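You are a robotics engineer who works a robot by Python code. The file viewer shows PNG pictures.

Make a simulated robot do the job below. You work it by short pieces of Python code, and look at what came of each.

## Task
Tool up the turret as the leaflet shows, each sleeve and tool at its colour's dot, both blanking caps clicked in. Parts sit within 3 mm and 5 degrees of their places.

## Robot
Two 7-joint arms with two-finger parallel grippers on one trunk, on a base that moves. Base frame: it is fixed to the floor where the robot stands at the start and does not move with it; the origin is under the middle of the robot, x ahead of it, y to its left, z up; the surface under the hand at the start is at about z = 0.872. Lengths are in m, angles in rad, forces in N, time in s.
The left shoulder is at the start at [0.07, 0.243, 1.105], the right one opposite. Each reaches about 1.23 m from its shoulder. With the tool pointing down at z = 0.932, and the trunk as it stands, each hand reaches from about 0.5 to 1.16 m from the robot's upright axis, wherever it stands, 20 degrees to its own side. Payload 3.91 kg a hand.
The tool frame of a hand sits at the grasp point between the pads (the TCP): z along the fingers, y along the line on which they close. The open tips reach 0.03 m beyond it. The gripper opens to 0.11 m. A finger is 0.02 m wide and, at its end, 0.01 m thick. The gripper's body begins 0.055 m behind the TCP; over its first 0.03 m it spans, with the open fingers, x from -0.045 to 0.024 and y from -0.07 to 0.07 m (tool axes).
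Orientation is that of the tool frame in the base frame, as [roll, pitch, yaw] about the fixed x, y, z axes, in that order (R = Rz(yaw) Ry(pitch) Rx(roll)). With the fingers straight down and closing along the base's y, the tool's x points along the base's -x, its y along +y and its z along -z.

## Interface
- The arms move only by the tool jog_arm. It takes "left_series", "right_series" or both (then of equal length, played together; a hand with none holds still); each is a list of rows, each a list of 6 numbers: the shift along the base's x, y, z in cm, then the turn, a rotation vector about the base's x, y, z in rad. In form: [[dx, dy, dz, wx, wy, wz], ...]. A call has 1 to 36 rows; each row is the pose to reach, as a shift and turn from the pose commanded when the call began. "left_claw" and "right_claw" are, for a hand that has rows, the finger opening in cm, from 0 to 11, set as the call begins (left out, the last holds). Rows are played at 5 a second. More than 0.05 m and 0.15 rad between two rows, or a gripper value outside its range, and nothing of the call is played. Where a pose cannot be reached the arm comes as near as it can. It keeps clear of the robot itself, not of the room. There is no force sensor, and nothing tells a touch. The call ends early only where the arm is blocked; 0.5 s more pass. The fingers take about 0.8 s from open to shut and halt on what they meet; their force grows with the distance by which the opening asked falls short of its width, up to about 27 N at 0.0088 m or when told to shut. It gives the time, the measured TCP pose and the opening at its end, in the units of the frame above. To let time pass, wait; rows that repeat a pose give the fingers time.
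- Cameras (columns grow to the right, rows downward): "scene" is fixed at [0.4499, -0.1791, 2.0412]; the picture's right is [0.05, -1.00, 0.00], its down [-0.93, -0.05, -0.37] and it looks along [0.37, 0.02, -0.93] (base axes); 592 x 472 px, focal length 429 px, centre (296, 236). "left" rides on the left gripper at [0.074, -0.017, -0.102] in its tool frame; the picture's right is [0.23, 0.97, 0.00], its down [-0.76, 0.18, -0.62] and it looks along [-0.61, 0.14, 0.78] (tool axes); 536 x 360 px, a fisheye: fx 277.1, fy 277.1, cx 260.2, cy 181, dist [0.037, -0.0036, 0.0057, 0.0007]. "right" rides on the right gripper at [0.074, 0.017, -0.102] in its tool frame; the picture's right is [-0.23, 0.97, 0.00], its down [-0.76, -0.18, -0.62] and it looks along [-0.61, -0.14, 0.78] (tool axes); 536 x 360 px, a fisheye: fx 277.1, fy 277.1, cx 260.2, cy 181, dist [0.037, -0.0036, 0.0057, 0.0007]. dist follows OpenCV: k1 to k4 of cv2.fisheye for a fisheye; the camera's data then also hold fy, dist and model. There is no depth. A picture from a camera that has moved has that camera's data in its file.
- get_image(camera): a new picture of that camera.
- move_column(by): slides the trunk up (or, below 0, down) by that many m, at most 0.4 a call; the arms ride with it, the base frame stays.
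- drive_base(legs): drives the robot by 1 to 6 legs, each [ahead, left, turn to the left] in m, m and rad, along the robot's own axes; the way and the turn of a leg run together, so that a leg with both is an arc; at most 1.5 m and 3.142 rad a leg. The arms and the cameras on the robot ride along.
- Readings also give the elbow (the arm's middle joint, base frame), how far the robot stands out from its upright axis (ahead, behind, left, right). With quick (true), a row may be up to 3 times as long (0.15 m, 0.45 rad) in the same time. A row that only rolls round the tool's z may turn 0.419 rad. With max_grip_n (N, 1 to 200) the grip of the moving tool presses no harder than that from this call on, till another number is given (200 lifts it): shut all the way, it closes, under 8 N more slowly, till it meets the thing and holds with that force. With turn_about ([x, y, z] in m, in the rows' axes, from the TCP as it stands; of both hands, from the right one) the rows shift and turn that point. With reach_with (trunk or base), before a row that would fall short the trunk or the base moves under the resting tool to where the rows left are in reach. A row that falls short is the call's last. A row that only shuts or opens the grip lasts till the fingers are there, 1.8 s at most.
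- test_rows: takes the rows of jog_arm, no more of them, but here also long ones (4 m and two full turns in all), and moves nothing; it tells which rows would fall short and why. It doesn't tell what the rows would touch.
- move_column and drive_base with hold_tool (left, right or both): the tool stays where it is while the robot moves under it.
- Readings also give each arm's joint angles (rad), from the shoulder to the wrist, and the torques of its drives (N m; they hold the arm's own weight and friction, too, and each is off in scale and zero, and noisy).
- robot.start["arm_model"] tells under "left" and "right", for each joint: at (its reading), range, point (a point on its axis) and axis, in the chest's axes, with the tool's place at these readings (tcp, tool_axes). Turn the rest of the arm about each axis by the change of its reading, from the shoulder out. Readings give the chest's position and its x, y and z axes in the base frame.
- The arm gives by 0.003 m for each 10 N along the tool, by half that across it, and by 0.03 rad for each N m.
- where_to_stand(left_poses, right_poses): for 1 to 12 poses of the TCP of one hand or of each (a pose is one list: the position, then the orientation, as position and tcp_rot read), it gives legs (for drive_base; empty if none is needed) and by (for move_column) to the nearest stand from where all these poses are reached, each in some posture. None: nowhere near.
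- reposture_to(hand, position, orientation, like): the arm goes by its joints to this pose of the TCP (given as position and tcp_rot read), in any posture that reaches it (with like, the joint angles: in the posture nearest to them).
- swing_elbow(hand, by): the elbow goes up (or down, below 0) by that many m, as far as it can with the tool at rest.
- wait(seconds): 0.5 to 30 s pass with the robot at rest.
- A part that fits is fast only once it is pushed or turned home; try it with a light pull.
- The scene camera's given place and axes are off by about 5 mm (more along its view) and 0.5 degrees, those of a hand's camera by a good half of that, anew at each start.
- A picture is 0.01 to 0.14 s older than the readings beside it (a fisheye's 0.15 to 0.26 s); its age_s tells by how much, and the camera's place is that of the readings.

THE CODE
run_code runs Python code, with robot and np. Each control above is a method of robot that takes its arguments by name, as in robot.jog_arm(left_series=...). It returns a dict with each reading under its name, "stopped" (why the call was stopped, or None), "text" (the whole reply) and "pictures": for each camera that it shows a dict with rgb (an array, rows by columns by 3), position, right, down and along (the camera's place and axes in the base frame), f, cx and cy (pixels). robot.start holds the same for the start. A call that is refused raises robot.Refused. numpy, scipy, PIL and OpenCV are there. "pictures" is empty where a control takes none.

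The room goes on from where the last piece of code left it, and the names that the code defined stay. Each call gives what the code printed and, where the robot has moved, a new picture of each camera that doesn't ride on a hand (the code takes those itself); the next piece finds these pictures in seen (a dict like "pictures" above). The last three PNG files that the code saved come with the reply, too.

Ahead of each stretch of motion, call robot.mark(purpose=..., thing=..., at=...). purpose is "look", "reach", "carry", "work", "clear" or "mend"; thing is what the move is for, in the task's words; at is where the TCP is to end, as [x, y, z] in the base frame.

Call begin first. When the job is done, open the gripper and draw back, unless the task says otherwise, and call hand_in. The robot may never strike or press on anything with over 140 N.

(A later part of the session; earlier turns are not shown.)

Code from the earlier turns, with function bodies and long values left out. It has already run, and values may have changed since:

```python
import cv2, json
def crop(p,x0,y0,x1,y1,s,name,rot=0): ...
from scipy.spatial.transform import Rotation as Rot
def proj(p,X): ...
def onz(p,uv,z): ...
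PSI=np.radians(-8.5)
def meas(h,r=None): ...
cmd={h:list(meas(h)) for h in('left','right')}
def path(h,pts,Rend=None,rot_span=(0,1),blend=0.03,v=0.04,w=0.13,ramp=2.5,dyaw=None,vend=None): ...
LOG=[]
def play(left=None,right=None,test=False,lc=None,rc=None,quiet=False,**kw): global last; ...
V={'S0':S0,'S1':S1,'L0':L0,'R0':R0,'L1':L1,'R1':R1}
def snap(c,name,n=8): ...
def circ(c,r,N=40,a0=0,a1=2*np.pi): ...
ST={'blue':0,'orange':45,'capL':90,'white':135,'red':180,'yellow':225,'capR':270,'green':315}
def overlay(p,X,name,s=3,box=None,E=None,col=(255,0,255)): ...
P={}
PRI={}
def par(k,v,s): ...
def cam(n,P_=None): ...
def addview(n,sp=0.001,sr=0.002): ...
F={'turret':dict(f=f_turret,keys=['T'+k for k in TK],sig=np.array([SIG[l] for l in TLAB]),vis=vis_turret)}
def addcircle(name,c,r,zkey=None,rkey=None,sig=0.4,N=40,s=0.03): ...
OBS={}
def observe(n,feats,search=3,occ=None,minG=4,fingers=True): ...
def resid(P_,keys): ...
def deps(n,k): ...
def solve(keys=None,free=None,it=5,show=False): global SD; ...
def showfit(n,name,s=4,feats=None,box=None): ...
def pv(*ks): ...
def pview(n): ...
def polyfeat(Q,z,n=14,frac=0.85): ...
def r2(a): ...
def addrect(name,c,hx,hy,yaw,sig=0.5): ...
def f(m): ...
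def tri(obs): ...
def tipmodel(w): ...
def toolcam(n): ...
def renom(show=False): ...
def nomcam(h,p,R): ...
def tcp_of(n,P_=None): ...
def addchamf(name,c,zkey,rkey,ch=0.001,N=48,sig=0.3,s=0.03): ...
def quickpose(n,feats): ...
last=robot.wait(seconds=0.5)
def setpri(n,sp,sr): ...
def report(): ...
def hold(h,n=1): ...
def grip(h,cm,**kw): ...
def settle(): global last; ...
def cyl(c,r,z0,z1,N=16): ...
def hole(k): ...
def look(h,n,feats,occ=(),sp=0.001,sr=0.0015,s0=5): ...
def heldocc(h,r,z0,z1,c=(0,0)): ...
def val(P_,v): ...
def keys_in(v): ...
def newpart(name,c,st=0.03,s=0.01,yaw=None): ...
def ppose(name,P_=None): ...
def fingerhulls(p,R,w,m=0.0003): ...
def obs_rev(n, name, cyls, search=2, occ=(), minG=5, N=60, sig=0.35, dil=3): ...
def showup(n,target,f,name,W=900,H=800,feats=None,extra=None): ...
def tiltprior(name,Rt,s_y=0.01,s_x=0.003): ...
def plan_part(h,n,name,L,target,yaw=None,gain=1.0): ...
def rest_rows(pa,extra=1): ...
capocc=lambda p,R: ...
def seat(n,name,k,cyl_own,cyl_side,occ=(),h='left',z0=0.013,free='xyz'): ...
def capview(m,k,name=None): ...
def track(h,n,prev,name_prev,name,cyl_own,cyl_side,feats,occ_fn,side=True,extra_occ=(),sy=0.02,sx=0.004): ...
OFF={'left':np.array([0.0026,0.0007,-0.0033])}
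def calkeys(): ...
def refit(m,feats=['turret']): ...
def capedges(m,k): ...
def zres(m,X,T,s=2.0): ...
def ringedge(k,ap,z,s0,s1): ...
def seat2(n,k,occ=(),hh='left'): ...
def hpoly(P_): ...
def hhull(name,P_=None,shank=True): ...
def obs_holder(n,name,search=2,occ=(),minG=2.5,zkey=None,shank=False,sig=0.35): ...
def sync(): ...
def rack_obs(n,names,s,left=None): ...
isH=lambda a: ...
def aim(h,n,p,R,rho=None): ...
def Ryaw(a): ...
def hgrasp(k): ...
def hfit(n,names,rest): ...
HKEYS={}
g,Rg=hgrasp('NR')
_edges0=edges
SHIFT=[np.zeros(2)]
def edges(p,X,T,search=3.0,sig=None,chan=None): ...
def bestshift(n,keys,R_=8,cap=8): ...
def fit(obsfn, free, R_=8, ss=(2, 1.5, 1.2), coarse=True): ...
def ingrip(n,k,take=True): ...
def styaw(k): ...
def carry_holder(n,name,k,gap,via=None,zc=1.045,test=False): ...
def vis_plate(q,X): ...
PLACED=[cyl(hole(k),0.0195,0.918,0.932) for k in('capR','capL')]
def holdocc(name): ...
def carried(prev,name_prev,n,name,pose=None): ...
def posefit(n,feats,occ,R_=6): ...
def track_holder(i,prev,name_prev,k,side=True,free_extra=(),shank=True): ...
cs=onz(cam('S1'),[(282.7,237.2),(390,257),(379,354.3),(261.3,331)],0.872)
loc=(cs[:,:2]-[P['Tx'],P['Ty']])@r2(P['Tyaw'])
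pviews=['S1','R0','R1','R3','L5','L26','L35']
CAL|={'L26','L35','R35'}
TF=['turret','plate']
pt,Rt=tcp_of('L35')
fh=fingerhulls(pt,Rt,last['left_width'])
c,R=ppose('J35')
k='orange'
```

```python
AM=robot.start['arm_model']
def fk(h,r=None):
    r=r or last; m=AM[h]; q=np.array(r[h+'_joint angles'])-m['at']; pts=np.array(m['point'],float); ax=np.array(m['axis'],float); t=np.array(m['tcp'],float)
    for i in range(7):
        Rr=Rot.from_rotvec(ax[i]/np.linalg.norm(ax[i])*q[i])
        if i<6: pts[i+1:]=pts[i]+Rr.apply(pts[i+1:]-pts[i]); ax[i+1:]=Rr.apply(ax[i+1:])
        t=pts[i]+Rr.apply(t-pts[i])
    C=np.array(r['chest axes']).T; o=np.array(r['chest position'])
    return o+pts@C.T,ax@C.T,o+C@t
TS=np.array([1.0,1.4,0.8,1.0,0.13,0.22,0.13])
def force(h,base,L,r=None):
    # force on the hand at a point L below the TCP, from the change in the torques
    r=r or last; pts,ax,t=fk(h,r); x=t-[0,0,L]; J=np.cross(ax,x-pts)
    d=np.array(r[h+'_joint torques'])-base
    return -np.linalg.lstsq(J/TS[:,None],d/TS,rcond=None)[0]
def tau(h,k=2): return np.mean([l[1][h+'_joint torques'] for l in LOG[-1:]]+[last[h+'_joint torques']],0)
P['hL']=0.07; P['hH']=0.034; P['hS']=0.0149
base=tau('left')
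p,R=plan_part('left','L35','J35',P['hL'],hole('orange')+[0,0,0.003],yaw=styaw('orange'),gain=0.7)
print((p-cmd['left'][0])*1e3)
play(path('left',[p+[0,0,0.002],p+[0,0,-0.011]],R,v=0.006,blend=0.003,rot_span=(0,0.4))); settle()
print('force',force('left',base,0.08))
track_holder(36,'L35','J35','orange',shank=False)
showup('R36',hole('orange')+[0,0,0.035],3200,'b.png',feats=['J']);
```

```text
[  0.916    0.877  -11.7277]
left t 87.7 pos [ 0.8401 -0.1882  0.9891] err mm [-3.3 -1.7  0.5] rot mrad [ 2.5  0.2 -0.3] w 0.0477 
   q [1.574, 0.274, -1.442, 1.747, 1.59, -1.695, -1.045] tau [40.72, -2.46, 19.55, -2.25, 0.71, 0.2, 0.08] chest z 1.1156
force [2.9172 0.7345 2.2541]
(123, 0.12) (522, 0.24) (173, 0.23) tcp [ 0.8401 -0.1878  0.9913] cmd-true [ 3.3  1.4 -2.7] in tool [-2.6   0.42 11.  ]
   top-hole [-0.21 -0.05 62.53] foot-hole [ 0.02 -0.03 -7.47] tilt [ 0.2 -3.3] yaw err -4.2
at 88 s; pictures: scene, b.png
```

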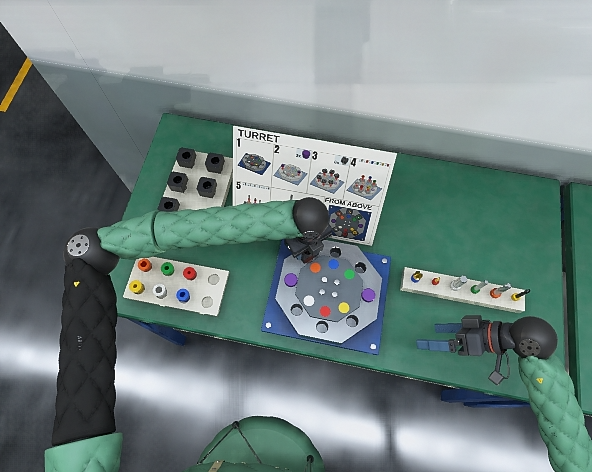

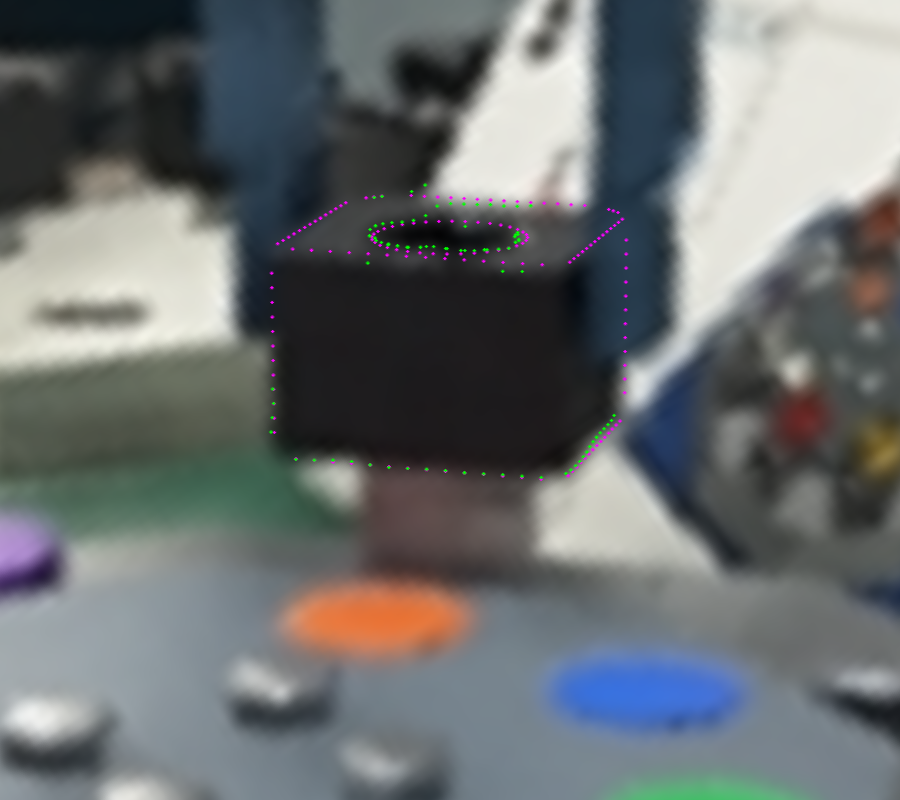

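```python
c0=cmd['left'][0].copy()
play(path('left',[c0+[0.0006,0.0002,-0.031]],Rot.from_rotvec([0,0,0.002])*cmd['left'][1],v=0.008)); settle()
print('force',force('left',base,0.05))
track_holder(37,'L36','J36','orange',shank=False)
showup('R37',hole('orange')+[0,0,0.025],3200,'b.png',feats=['J']); showfit('L37','a.png',2,box=[0,0,536,300]);
```

```text
left t 89.9 pos [ 0.841  -0.1875  0.9605] err mm [-3.  -1.2  2.9] rot mrad [-1.5  2.3 -2.3] w 0.0477 
   q [1.562, 0.281, -1.47, 1.751, 1.576, -1.662, -1.049] tau [36.83, 2.72, 16.08, -3.09, 0.21, -1.34, 0.19] chest z 1.1098
force [ 1.1568 -6.6749  7.1243]
(112, 0.15) (496, 0.25) (136, 0.28) tcp [ 0.8408 -0.1872  0.963 ] cmd-true [ 3.2  0.9 -5.4] in tool [-2.47  0.34 10.9 ]
   top-hole [ 0.42  0.67 34.31] foot-hole [  0.34   0.24 -35.69] tilt [-6.1  1.2] yaw err -1.5
at 90 s; pictures: scene, b.png, a.png
```

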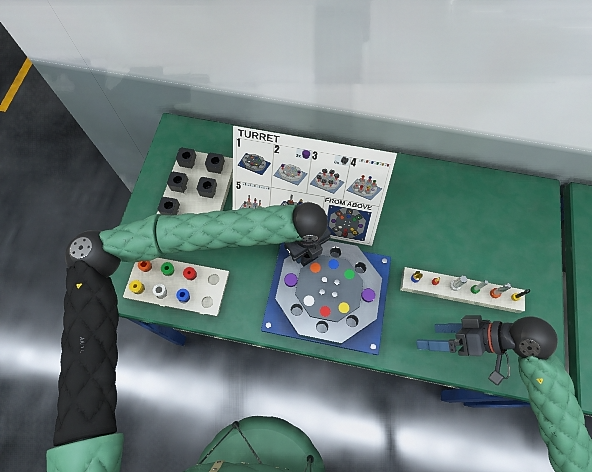

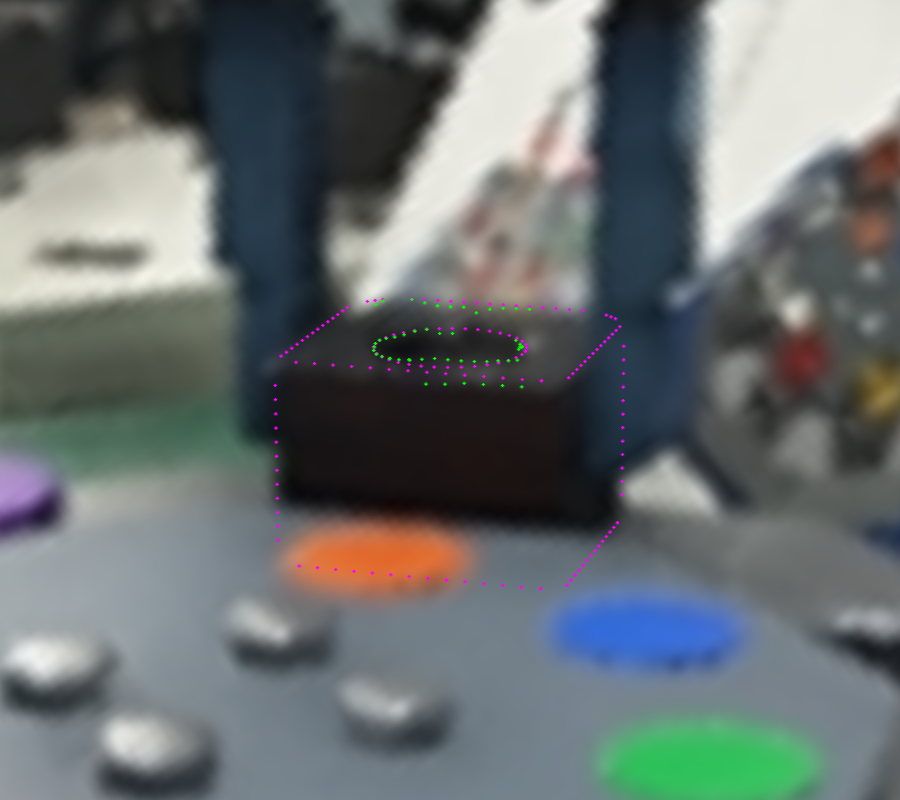

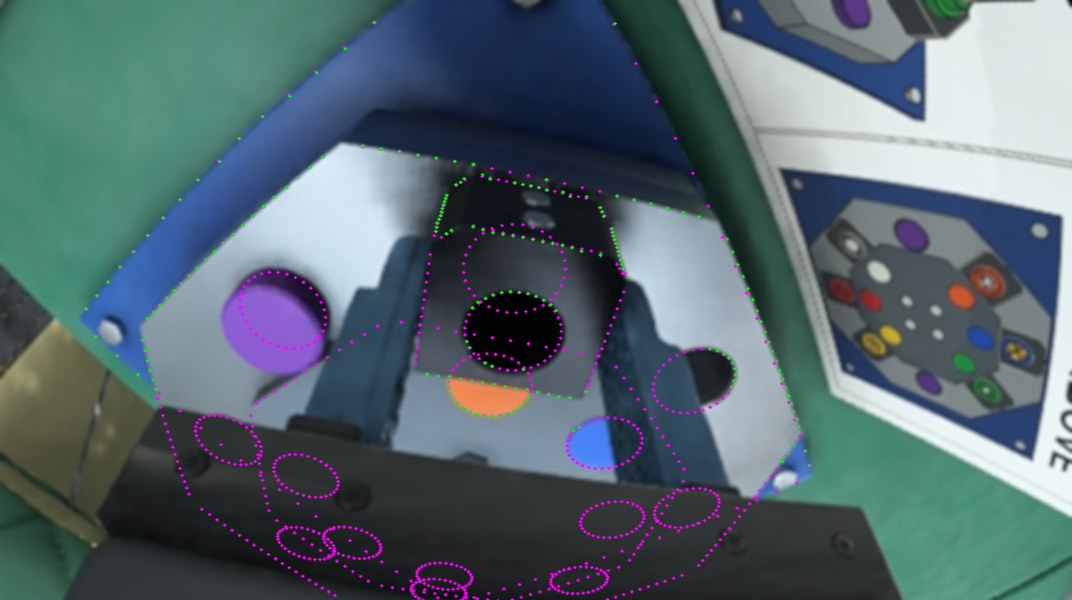

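```python
LEFTOVER=['NL','ML','MR','FL','FR']; IDX=[37]
def nxt(): IDX[0]+=1; return IDX[0]
def placed_holder(k):
    name='S'+k; newpart(name,hole(k)+[0,0,P['hH']],st=0.002,s=0.001,yaw=styaw(k)); PLACED.append(hhull(name))
placed_holder('orange')
def to_holder(k,thing,via=None):
    c0=cmd['left'][0].copy()
    robot.mark(purpose='clear',thing=thing,at=list(c0+[0,0,0.05]))
    grip('left',6.2,quiet=True)
    g,Rg=hgrasp(k); tgt=g+[0,0,0.032]+OFF['left']; zc=1.025
    pts=[[c0[0],c0[1],zc]]+(via if via is not None else [[0.87,0.07,zc]])+[[tgt[0],tgt[1],zc],tgt]
    L=np.cumsum(np.linalg.norm(np.diff(np.array([c0]+pts),axis=0),axis=1))
    x=cmd['left'][1].apply([1,0,0]); a=np.degrees(np.arctan2(x[1],x[0])-PSI); a=a if a>-80 else a+360
    robot.mark(purpose='reach',thing='next tool holder',at=list(g))
    play(path('left',pts,Rg,rot_span=(0.045/L[-1],(L[-2]-max(0,g[0]-0.96))/L[-1]),blend=[0.025]+[0.08]*(len(pts)-3)+[0.025],dyaw=np.radians(90-a))); settle()
    n='L%d'%nxt(); snap('left',n); addview(n,0.001,0.0015)
    pt=tcp_of(n)[0]; near=[j for j in LEFTOVER if np.linalg.norm(ppose('H'+j)[0][:2]-pt[:2])<0.135]
    def ob(s,g_):
        q=cam(n); fh=fingerhulls(*tcp_of(n),V[n]['w'],0.001); d=lambda j:np.linalg.norm(ppose('H'+j)[0]-q['position'])
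        return [obs_holder(n,'H'+j,s,fh+[hhull('H'+i) for i in LEFTOVER if i!=j and d(i)<d(j)],zkey='hz',minG=2.5 if g_ is None else g_) for j in near]
    o=fit(ob,lambda a:a.startswith(f'v{n}_'))
    for x in 'xy': PRI['H'+k+x]=(P['H'+k+x],0.0005)
    solve(o[0],free=lambda a:a.startswith(f'v{n}_') or a in('H'+k+'x','H'+k+'y','H'+k+'c'),it=2)
    pt,Rt=tcp_of(n); print(n,o[1:],'tcp-grasp',np.round((pt-hgrasp(k)[0])*1e3,1),'cmd-true',np.round((cmd['left'][0]-pt)*1e3,1)); pview(n)
    assert o[2]<0.4 and np.linalg.norm((pt-hgrasp(k)[0])[:2])<0.006
    return n
def take_holder(n,k):
    g,Rg=hgrasp(k); p,R=aim('left',n,g,Rg)
    play(path('left',[p],R,v=0.015),quiet=True); grip('left',0)
    assert 0.046<last['left_width']<0.049
    n='L%d'%nxt(); name=ingrip(n,k); LEFTOVER.remove(k); return n,name
n=to_holder('NL','tool holder at the orange station'); showfit(n,'c.png',2,box=[0,0,536,300])
n,name=take_holder(n,'NL')
carry_holder(n,name,'blue',0.009,zc=1.055)
base=tau('left'); i=nxt(); name=track_holder(i,n,name,'blue',shank=False); n='L%d'%i
showfit(n,'a.png',2,box=[0,0,536,300]); showup('R%d'%i,hole('blue')+[0,0,0.045],3200,'b.png',feats=['J']);
```

```text
left t 94.6 pos [0.9686 0.2159 0.9798] err mm [-3.6 -0.5  1.7] rot mrad [-0.2 -1.6 -0.1] w 0.0617 
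   q [1.56, 0.826, -1.438, 1.682, 1.573, -1.691, -0.876] tau [35.93, -0.66, 15.79, -0.45, -0.06, 0.32, 0.22] chest z 1.1119
L38 (245, 0.17) tcp-grasp [-0.5 -0.1 32.3] cmd-true [ 3.   1.1 -3.4]
L38 [-0.  -0.5 -0.3 -0.2 -0.4 -0.5]
left t 97.5 pos [0.9693 0.2173 0.9465] err mm [-3.2  0.9  0.5] rot mrad [ 2.1 -2.3 -3.4] w 0.0478 
   q [1.522, 0.827, -1.445, 1.686, 1.543, -1.658, -0.878] tau [36.44, 1.17, 17.01, -1.06, 0.23, 0.1, 0.15] chest z 1.1119
(86, 0.21) in tool [-2.6124  0.4912  9.9825] [-0.8053 -3.9495 -9.15  ]
left t 102.3 pos [ 0.8606 -0.2688  1.0035] err mm [-2.4 -2.2 -0.2] rot mrad [-0.3  2.1 -2.8] w 0.0478 
   q [1.599, 0.12, -1.435, 1.571, 1.593, -1.702, -1.852] tau [42.45, 0.71, 20.13, -2.57, 0.27, 0.28, 0.12] chest z 1.1085
(114, 0.12) (468, 0.23) (133, 0.16) tcp [ 0.8615 -0.2687  1.0046] cmd-true [ 1.6  2.1 -0.9] in tool [-3.08  0.49 10.29]
   top-hole [ 0.56 -1.11 76.47] foot-hole [ 0.16 -1.34  6.47] tilt [-3.3  5.8] yaw err -1.2
at 103 s; pictures: scene, c.png, a.png, b.png
```

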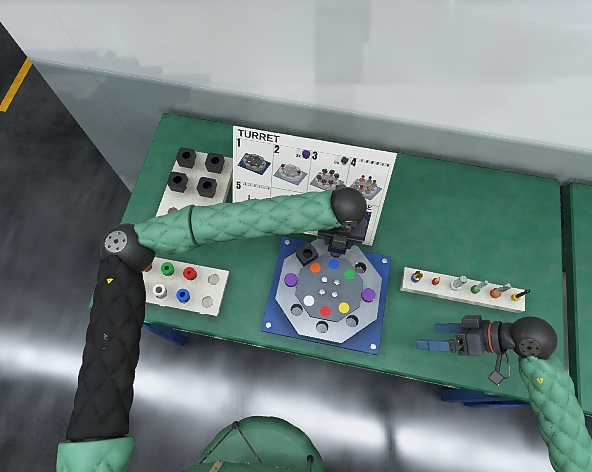

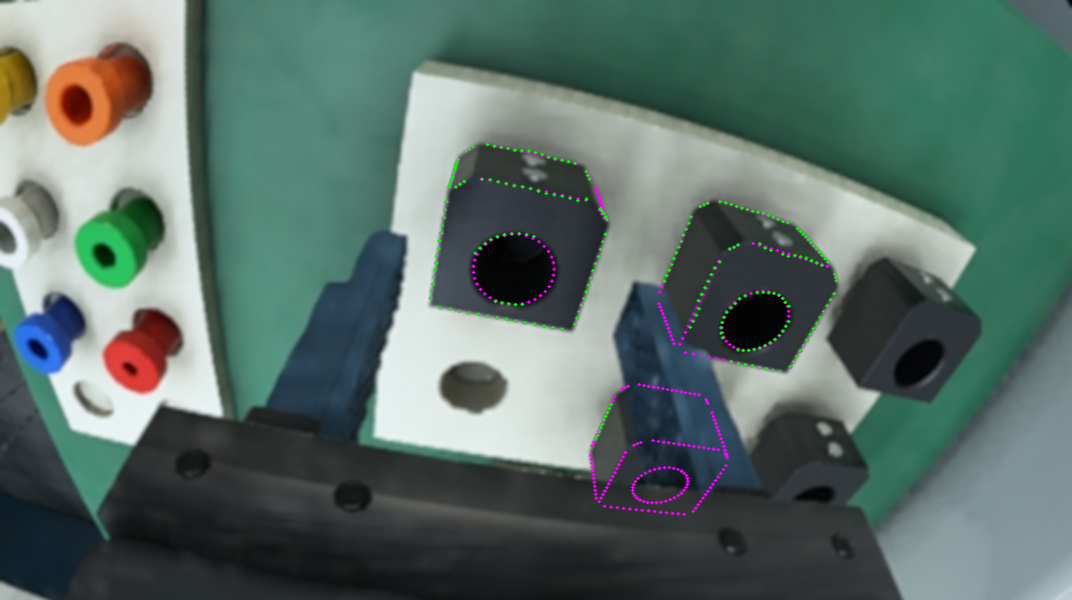

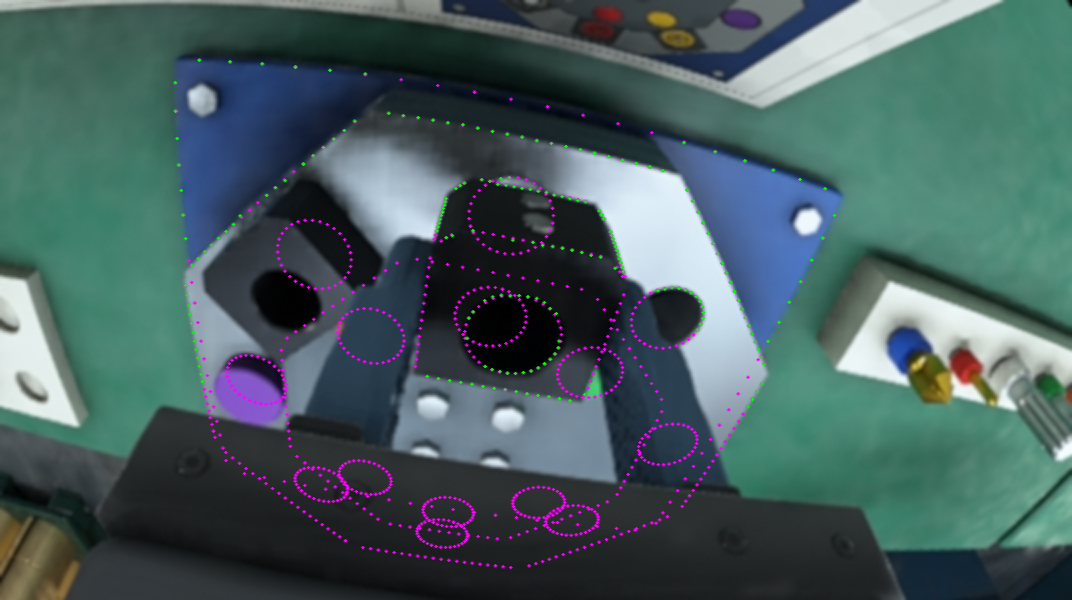

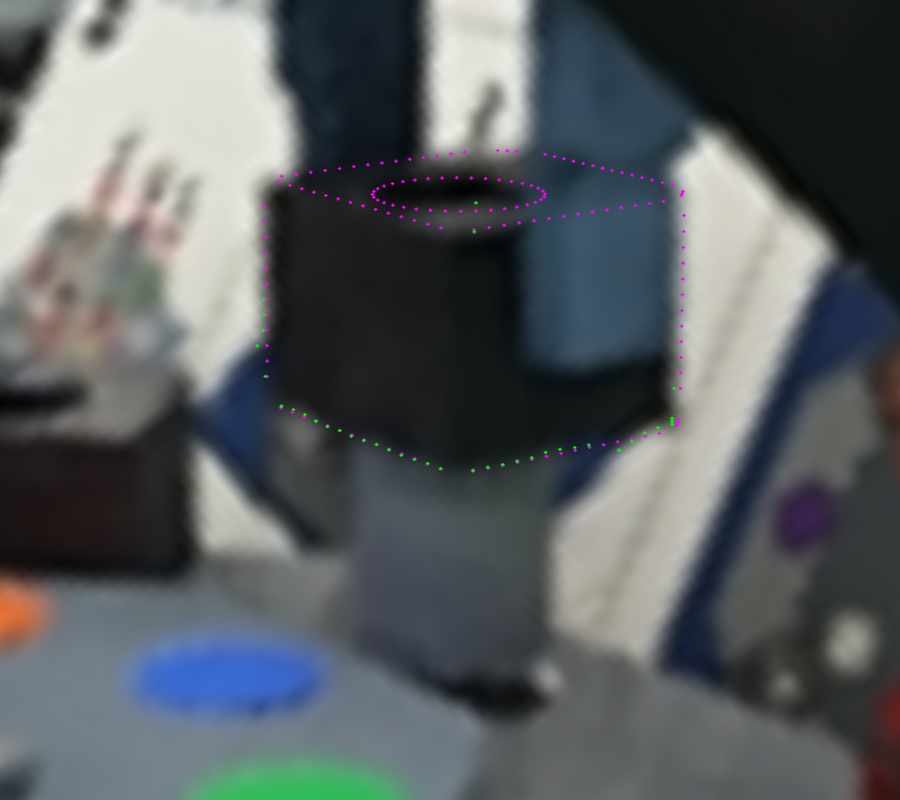

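```python
def insert_holder(n,name,k,base):
    p,R=plan_part('left',n,name,P['hL'],hole(k)+[0,0,0.003],yaw=styaw(k),gain=0.7)
    c0=cmd['left'][0].copy(); z0=min(c0[2]-0.001,p[2]+0.002)
    play(path('left',[[p[0],p[1],z0],p+[0,0,-0.011]],R,v=0.006,blend=0.002,rot_span=(0,0.35)),quiet=True)
    f=force('left',base,0.08); ez=(meas('left')[0]-cmd['left'][0])[2]*1e3; print('enter: force',np.round(f,1),'z err',round(ez,1))
    if f[2]>6 and ez>3.5: print('resists'); return False
    d=np.clip(f[:2]*0.0002,-0.0012,0.0012); c0=cmd['left'][0].copy()
    play(path('left',[c0+[d[0],d[1],-0.006],c0+[d[0],d[1],-0.0305]],None,v=0.008,blend=0.003),quiet=True); settle()
    print('seat: force',np.round(force('left',base,0.05),1))
    i=nxt(); nm=track_holder(i,n,name,k,shank=False)
    showup('R%d'%i,hole(k)+[0,0,0.025],2600,'b.png',feats=['J'],H=600)
    return abs(P[nm+'z']-P['Tzr']-P['hH'])<0.0012
ok=insert_holder(n,name,'blue',base); print(ok)
```

```text
enter: force [ 2.3 -5.1  7.8] z err 5.2
resists
False
at 104 s; pictures: scene
```

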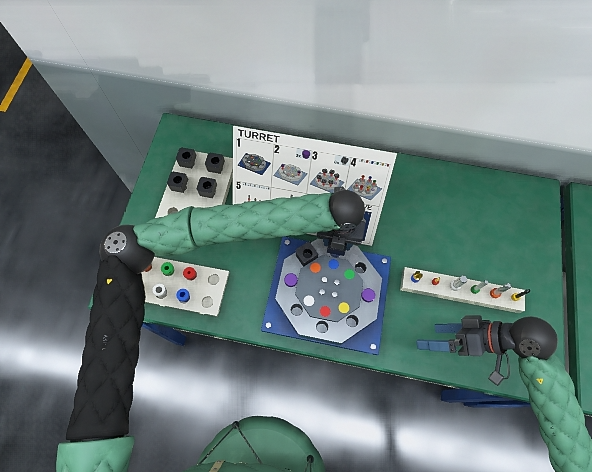

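```python
i=nxt(); name=track_holder(i,n,name,'blue',shank=False); n='L%d'%i
f=np.array([2.3,-5.1]); c0=cmd['left'][0].copy(); d=f*0.0003
play(path('left',[c0+[d[0],d[1],0.0015],c0+[d[0],d[1],-0.003]],None,v=0.004,blend=0.001)); print(force('left',base,0.08))
```

```text
(115, 0.12) (457, 0.24) (126, 0.16) tcp [ 0.8607 -0.2667  0.996 ] cmd-true [ 2.5  0.5 -8.1] in tool [-2.98  0.46 10.25]
   top-hole [-0.05  0.82 67.95] foot-hole [ 0.03  0.06 -2.04] tilt [-10.7  -1.2] yaw err -1.0
left t 105.2 pos [ 0.8625 -0.2695  0.9846] err mm [-1.3 -1.8 -0.3] rot mrad [ 0.1  3.1 -1.9] w 0.0478 
   q [1.581, 0.124, -1.447, 1.578, 1.574, -1.691, -1.848] tau [42.41, -0.56, 19.09, -1.75, -0.02, -0.12, 0.14] chest z 1.1084
[-0.9946 -0.9487  0.4999]
at 105 s; pictures: scene
```

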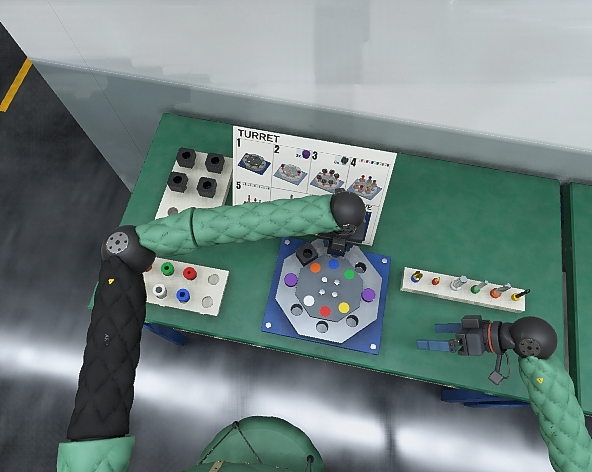

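```python
RHO=0.15
def seat_holder(n,name,k,base):
    # from the reading: how far to the seat
    pt,Rt=tcp_of(n); c,R=ppose(name); relz=Rt.inv().apply(c-pt)[2]
    zt=P['Tzr']+P['hH']+relz+OFF['left'][2]-0.002; c0=cmd['left'][0].copy()
    f=force('left',base,0.08); d=np.clip(f[:2]*0.0002,-0.0012,0.0012)
    play(path('left',[[c0[0]+d[0],c0[1]+d[1],c0[2]-0.005],[c0[0]+d[0],c0[1]+d[1],zt]],None,v=0.008,blend=0.003),quiet=True); settle()
    print('seat: force',np.round(force('left',base,0.05),1))
    i=nxt(); nm=track_holder(i,n,name,k,shank=False)
    showup('R%d'%i,hole(k)+[0,0,0.025],2600,'b.png',feats=['J'],H=600)
    return abs(P[nm+'z']-P['Tzr']-P['hH'])<0.0012
def enter(h,n,name,L,target,base,depth=0.008,yaw=None,gain=0.7,Lf=0.08,tries=3,fz=4.0,v=0.006):
    p,R=plan_part(h,n,name,L,np.array(target)+[0,0,0.003],yaw=yaw,gain=gain)
    c0=cmd[h][0].copy(); z0=min(c0[2]-0.0005,p[2]+0.002)
    play(**{h:path(h,[[p[0],p[1],z0],p+[0,0,-0.003-depth]],R,v=v,blend=0.002,rot_span=(0,0.35))},quiet=True)
    for t in range(tries):
        f=force(h,base,Lf); ez=(meas(h)[0]-cmd[h][0]+OFF[h])[2]*1e3+1.7; print('enter: force',np.round(f,1),'z lag',round(ez,1))
        if not(f[2]+1.8*ez>2*fz): return True
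        if np.linalg.norm(f[:2])<1.8 or t==tries-1: return False
        d=f[:2]/np.linalg.norm(f[:2])*np.clip(np.linalg.norm(f[:2])*0.0003,0.0009,0.0017); c0=cmd[h][0].copy()
        play(**{h:path(h,[c0+[d[0],d[1],0.0015],c0+[d[0],d[1],-0.001]],None,v=0.004,blend=0.001)},quiet=True)
    return False
print(seat_holder(n,name,'blue',base))
```

```text
seat: force [0.1 1.  6.2]
(116, 0.14) (408, 0.24) (92, 0.18) tcp [ 0.8613 -0.268   0.9624] cmd-true [ 2.3  0.1 -5.5] in tool [-2.86  0.42 10.  ]
   top-hole [ 0.69 -0.33 34.64] foot-hole [  0.51  -0.47 -35.36] tilt [-2.   2.6] yaw err -2.5
True
at 107 s; pictures: scene, b.png
```

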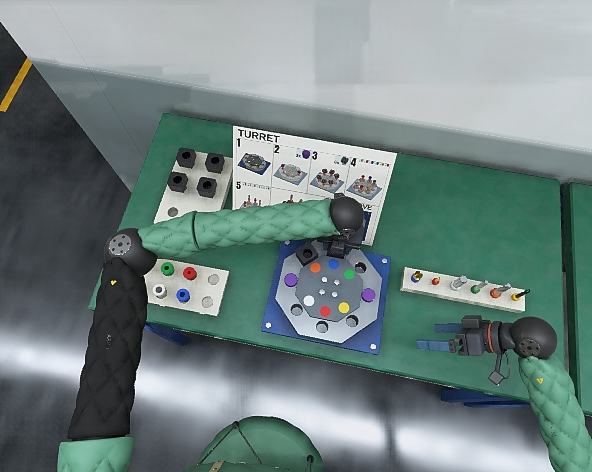

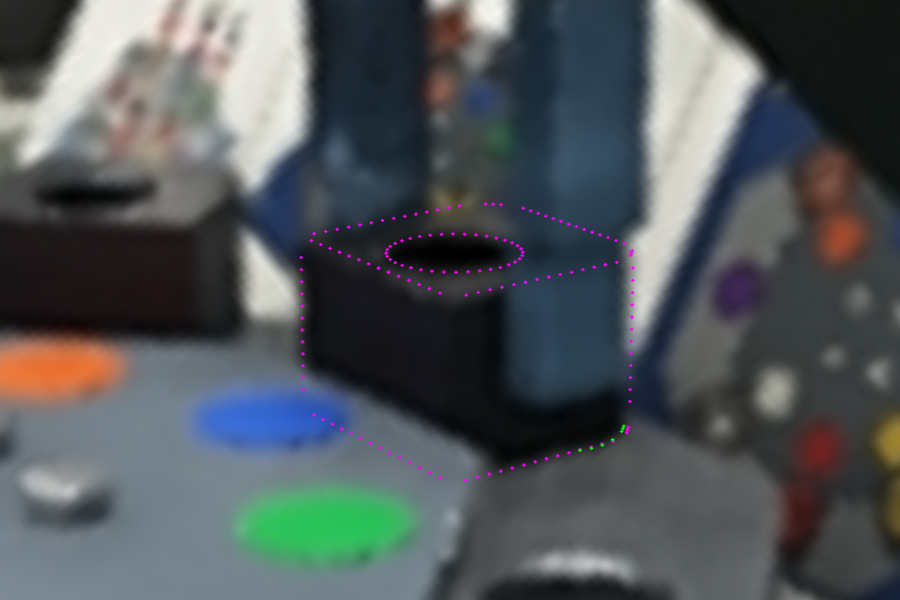

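```python
placed_holder('blue')
def radial(k): return np.array([np.cos(styaw(k)),np.sin(styaw(k)),0])
n=to_holder('MR','tool holder at the blue station',via=[[0.89,0.09,1.025]]); showfit(n,'c.png',2,box=[0,0,536,360]); nMR=n
S2=snap('scene','S2',2)
n,name=take_holder(n,'MR')
carry_holder(n,name,'green',0.009,zc=1.06,via=[[0.88,0.10,1.06]])
base=tau('left'); i=nxt(); name=track_holder(i,n,name,'green',shank=False); n='L%d'%i
showfit(n,'a.png',2,box=[0,0,536,300]); showup('R%d'%i,hole('green')+[0,0,0.045],2800,'b.png',feats=['J']);
```

```text
left t 112.6 pos [1.0429 0.1144 0.981 ] err mm [ 0.2 -0.6  2.9] rot mrad [-0.9  0.7 -1.3] w 0.0618 
   q [1.562, 0.597, -1.436, 1.461, 1.546, -1.693, -0.873] tau [40.58, -1.01, 17.3, -1.33, 0.09, 0.13, 0.1] chest z 1.1136
L43 (354, 0.18) tcp-grasp [ 2.4  0.2 31.6] cmd-true [ 0.4  0.7 -2.7]
L43 [-0.7  0.4 -0.5 -0.2 -0.3 -1.2]
left t 115.6 pos [1.0412 0.1148 0.9495] err mm [-1.  -0.1  3.3] rot mrad [ 1.5  3.4 -1.6] w 0.0477 
   q [1.539, 0.6, -1.459, 1.468, 1.534, -1.658, -0.869] tau [40.34, 0.54, 15.95, -1.47, 0.03, 0.14, 0.12] chest z 1.111
(72, 0.38) in tool [-3.0048 -0.1856 10.8043] [-2.7403 -1.4648 13.7673]
left t 121.7 pos [ 0.8154 -0.3404  1.0057] err mm [-5.1 -2.4  1.2] rot mrad [-2.4  6.5  2.2] w 0.0477 
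   q [1.621, 0.007, -1.456, 1.548, 1.616, -1.679, -2.527] tau [41.28, 0.1, 19.64, -2.56, 0.18, 0.26, 0.09] chest z 1.1121
(100, 0.16) (417, 0.22) (138, 0.28) tcp [ 0.8153 -0.3393  1.0069] cmd-true [ 5.1  1.3 -2.4] in tool [-2.77  0.25 11.82]
   top-hole [-2.79 -0.91 77.25] foot-hole [-3.33 -0.72  7.25] tilt [2.8 7.7] yaw err 4.0
at 122 s; pictures: scene, c.png, a.png, b.png
```

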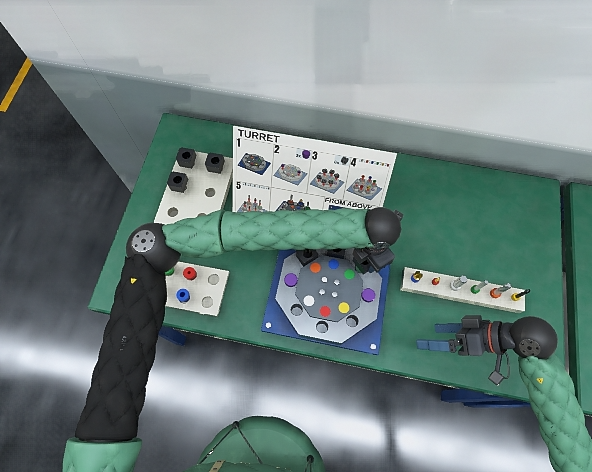

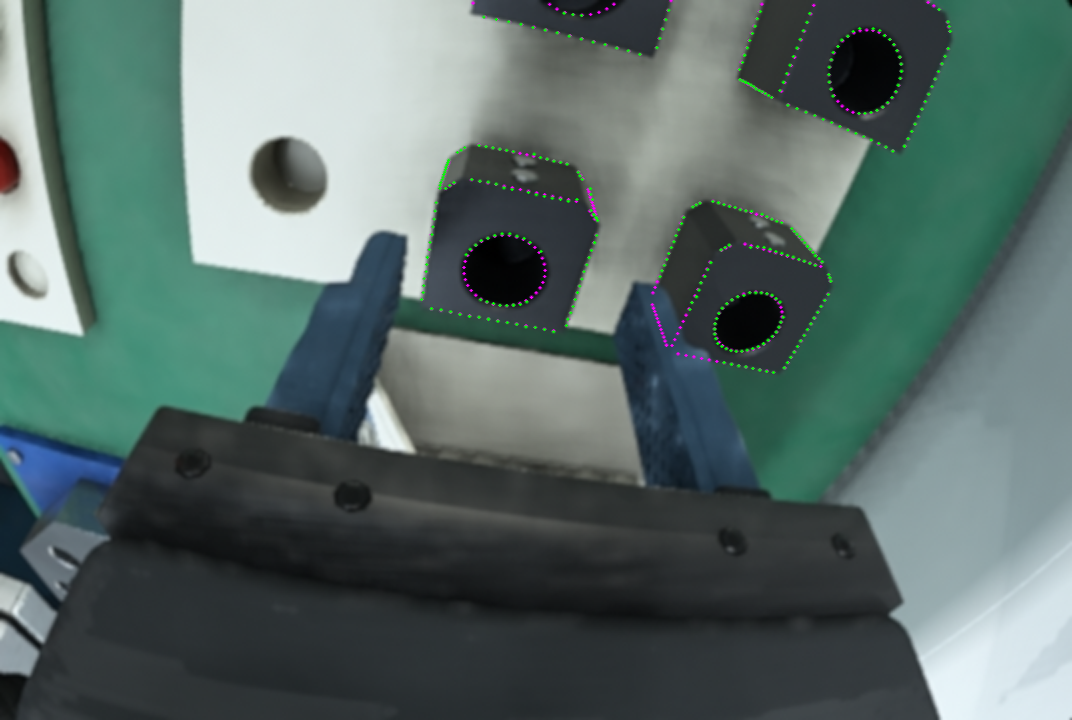

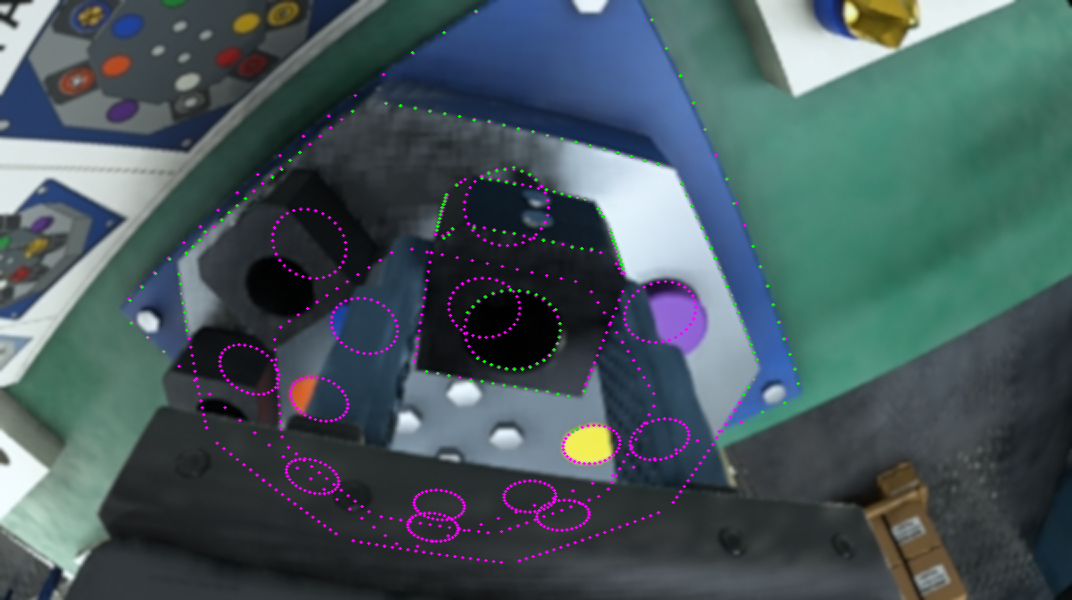

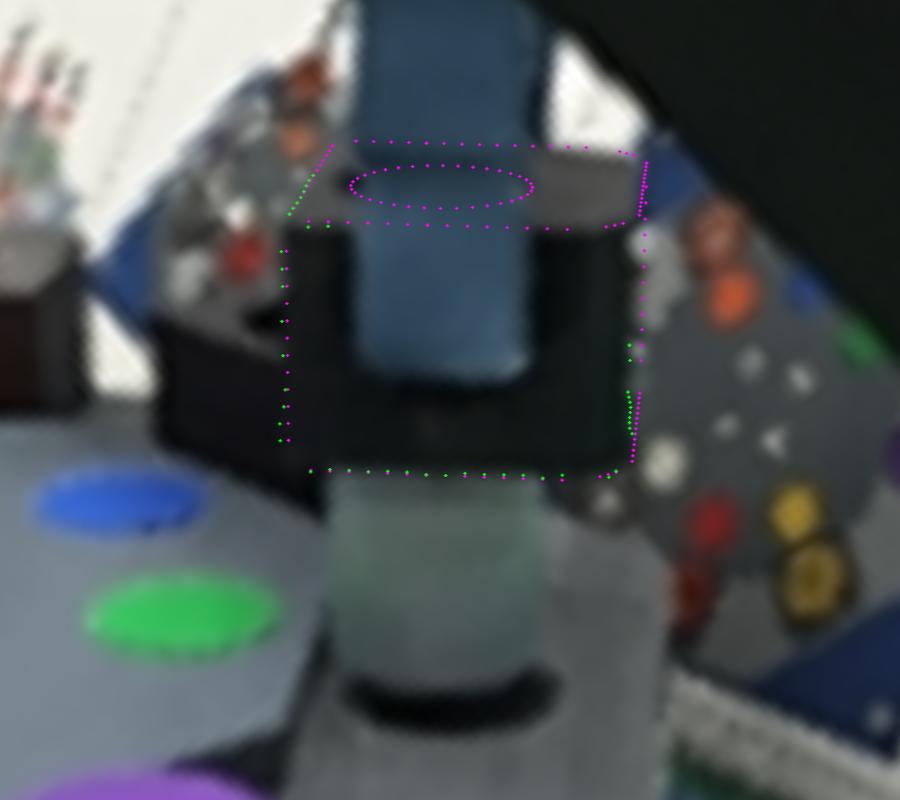

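```python
m='R%d'%i; pt,Rt=tcp_of(n); fh=fingerhulls(pt,Rt,last['left_width']); k='green'
newpart('tmp',ppose(name)[0],st=0.01,s=0.003,yaw=P[name+'c'])
o=fit(lambda s,g:[obs_holder(m,'tmp',s,fh,shank=True)],lambda a:a in('tmpx','tmpy','tmpz','tmpa','tmpb'),coarse=False,ss=(2.5,2,1.5))
c,R=ppose('tmp'); vd=hole(k)-cam(m)['position']; side=np.cross(vd,[0,0,1]); side/=np.linalg.norm(side)
print('side dir',side,'radial',radial(k))
for nm in('tmp',name):
    c,R=ppose(nm); print(nm,'top',(c-hole(k))@side*1e3,'foot',(c+R.apply([0,0,-0.07])-hole(k))@side*1e3,'z',(c-hole(k))[2]*1e3)
showup(m,hole(k)+[0,0,0.03],4000,'b.png',feats=['tmp'],H=1000,extra=circ(hole(k),P['Trhole'],40)[0])
showup(n,ppose(name)[0]-[0,0,0.015],1800,'a.png',feats=[name]);
```

```text
side dir [ 0.6713 -0.7412  0.    ] radial [ 0.593  -0.8052  0.    ]
tmp top -1.9752106453899172 foot -2.2296117907796873 z 76.39159082137547
J45 top -1.1970420883550021 foot -1.7056250280023122 z 77.24782706374023
at 122 s; pictures: b.png, a.png
```

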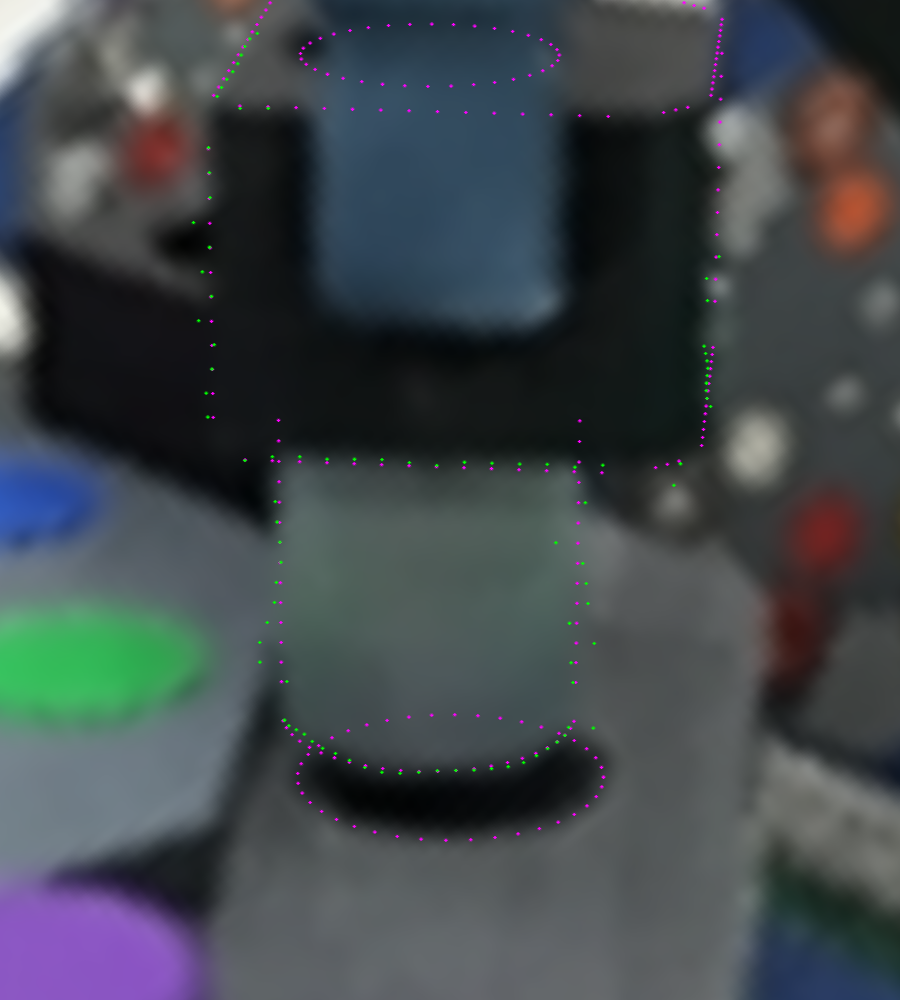

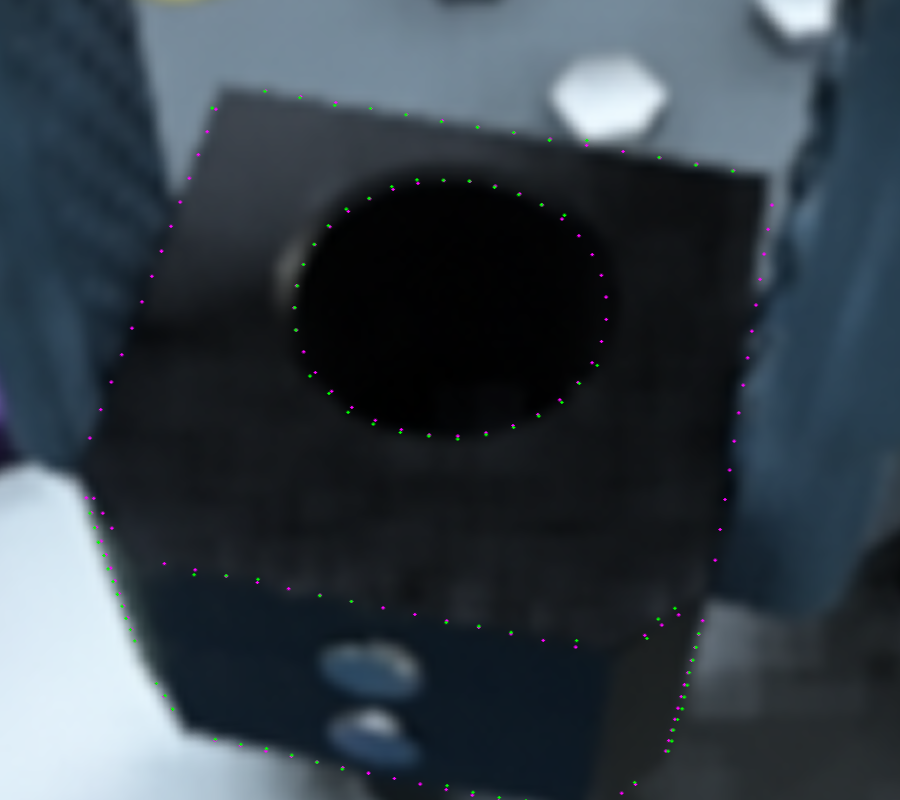

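```python
def place_holder(n,name,k,base):
    if not enter('left',n,name,P['hL'],hole(k)+0.0006*radial(k),base,yaw=styaw(k)): return False
    ok=seat_holder(n,name,k,base)
    if ok: placed_holder(k)
    return ok
print(place_holder(n,name,'green',base))
```

```text
enter: force [-1.9 -2.2  2.4] z lag -0.2
seat: force [-0.5 -3.4  3.1]
(112, 0.13) (374, 0.22) (143, 0.23) tcp [ 0.8187 -0.3385  0.9642] cmd-true [ 2.5  0.  -5.7] in tool [-2.86  0.5  12.08]
   top-hole [ 0.28 -0.14 34.31] foot-hole [ -0.19  -0.01 -35.68] tilt [1.8 6.7] yaw err 6.2
True
at 126 s; pictures: scene, b.png
```

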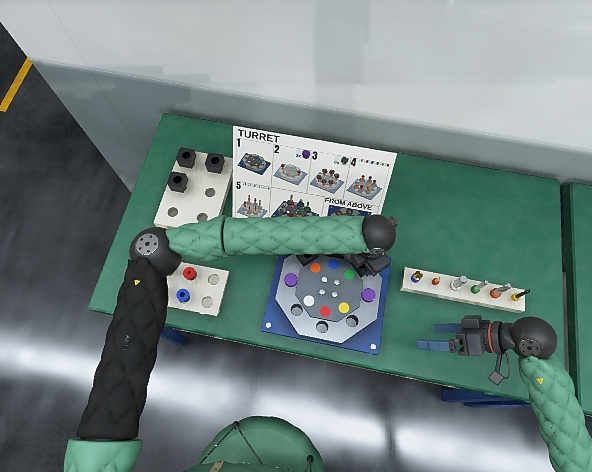

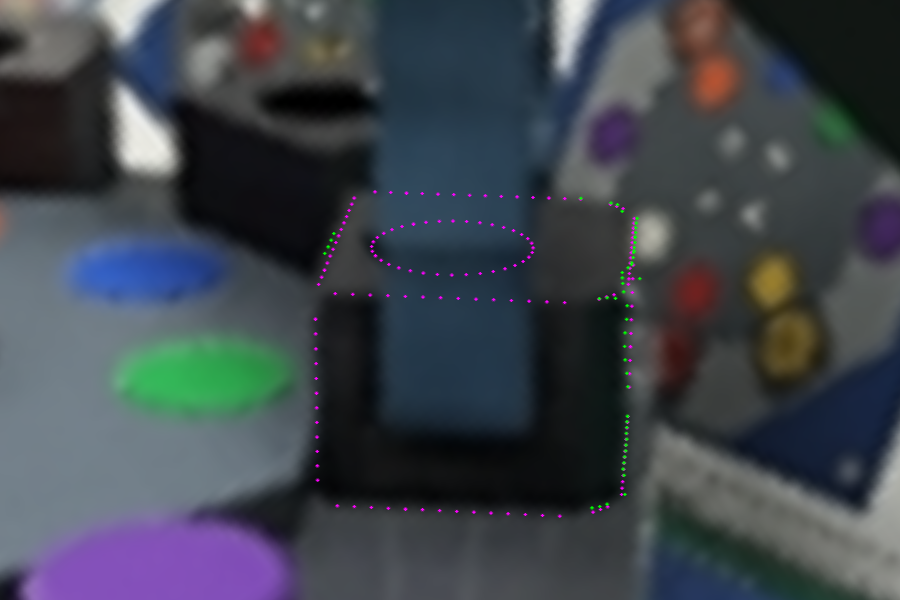

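```python
X,e=tri([(cam('S1'),np.array([232.8,125.5])),(cam('R1'),np.array([532.5,273.5]))]); print('leaflet TL',X,e)
X2,e=tri([(cam('S1'),np.array([232.3,219.5])),(cam('L2'),np.array([431,133.5])),(cam('L33'),np.array([259,177]))]); print('leaflet BL',X2,e)
ey=np.array([-np.sin(PSI),np.cos(PSI),0]); print('FR to leaflet edge',(hgrasp('FR')[0]-X)@ey,(hgrasp('FR')[0]-X2)@ey)
crop(S2,140,100,270,240,7,'c.png')
n=to_holder('ML','tool holder at the green station',via=[[0.89,0.10,1.025]])
n,name=take_holder(n,'ML')
carry_holder(n,name,'white',0.009,zc=1.045,via=[[0.86,0.10,1.045]])
base=tau('left'); i=nxt(); name=track_holder(i,n,name,'white',shank=True); n='L%d'%i
showfit(n,'a.png',2,box=[0,0,536,300]); showup('R%d'%i,hole('white')+[0,0,0.045],2800,'b.png',feats=['J']);
```

```text
leaflet TL [1.1113 0.0159 1.1273] [array([-0.0461,  0.0568]), array([-0.0672,  0.1034])]
leaflet BL [0.9644 0.0383 0.8657] [array([-0.0699, -0.2005]), array([-0.4035,  0.4022]), array([-0.1844, -0.4422])]
FR to leaflet edge 0.08597353718472002 0.08553597845981871
left t 132.2 pos [1.0534 0.2036 0.9795] err mm [-3.   0.2  1.4] rot mrad [-3.   0.1  1.4] w 0.0618 
   q [1.599, 0.696, -1.494, 1.436, 1.578, -1.66, -0.99] tau [41.29, -2.53, 16.22, -2.79, 0.11, 0.12, 0.12] chest z 1.111
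L47 (249, 0.18) tcp-grasp [-0.3  0.8 31.9] cmd-true [ 3.   0.1 -3. ]
L47 [ 0.  -0.2 -0.6  0.2  0.  -0.2]
left t 135.1 pos [1.0535 0.2033 0.9471] err mm [-2.8 -0.   1. ] rot mrad [-0.6  3.8  1.7] w 0.0477 
   q [1.567, 0.698, -1.51, 1.44, 1.56, -1.625, -0.99] tau [39.24, -1.51, 16.48, -2.69, 0.02, -0.02, 0.06] chest z 1.1148
(90, 0.18) in tool [-2.9177  0.3839 11.2576] [-6.1193 -1.0376 -3.248 ]
left t 139.4 pos [ 0.6904 -0.1642  1.0053] err mm [-1.9  0.1  0.3] rot mrad [-0.5 -1.1 -3.9] w 0.0477 
   q [1.7, 0.337, -1.52, 2.082, 1.716, -1.588, 0.803] tau [35.18, 0.21, 18.29, -3.28, 0.01, 0.49, 0.03] chest z 1.1146
(153, 0.15) (358, 0.22) (167, 0.16) tcp [ 0.6918 -0.1648  1.007 ] cmd-true [ 0.5  0.5 -2. ] in tool [-2.93  0.41 11.14]
   top-hole [ 2.13  0.4  78.  ] foot-hole [2.61 0.35 8.  ] tilt [-0.6 -6.9] yaw err -1.0
at 140 s; pictures: scene, c.png, a.png, b.png
```

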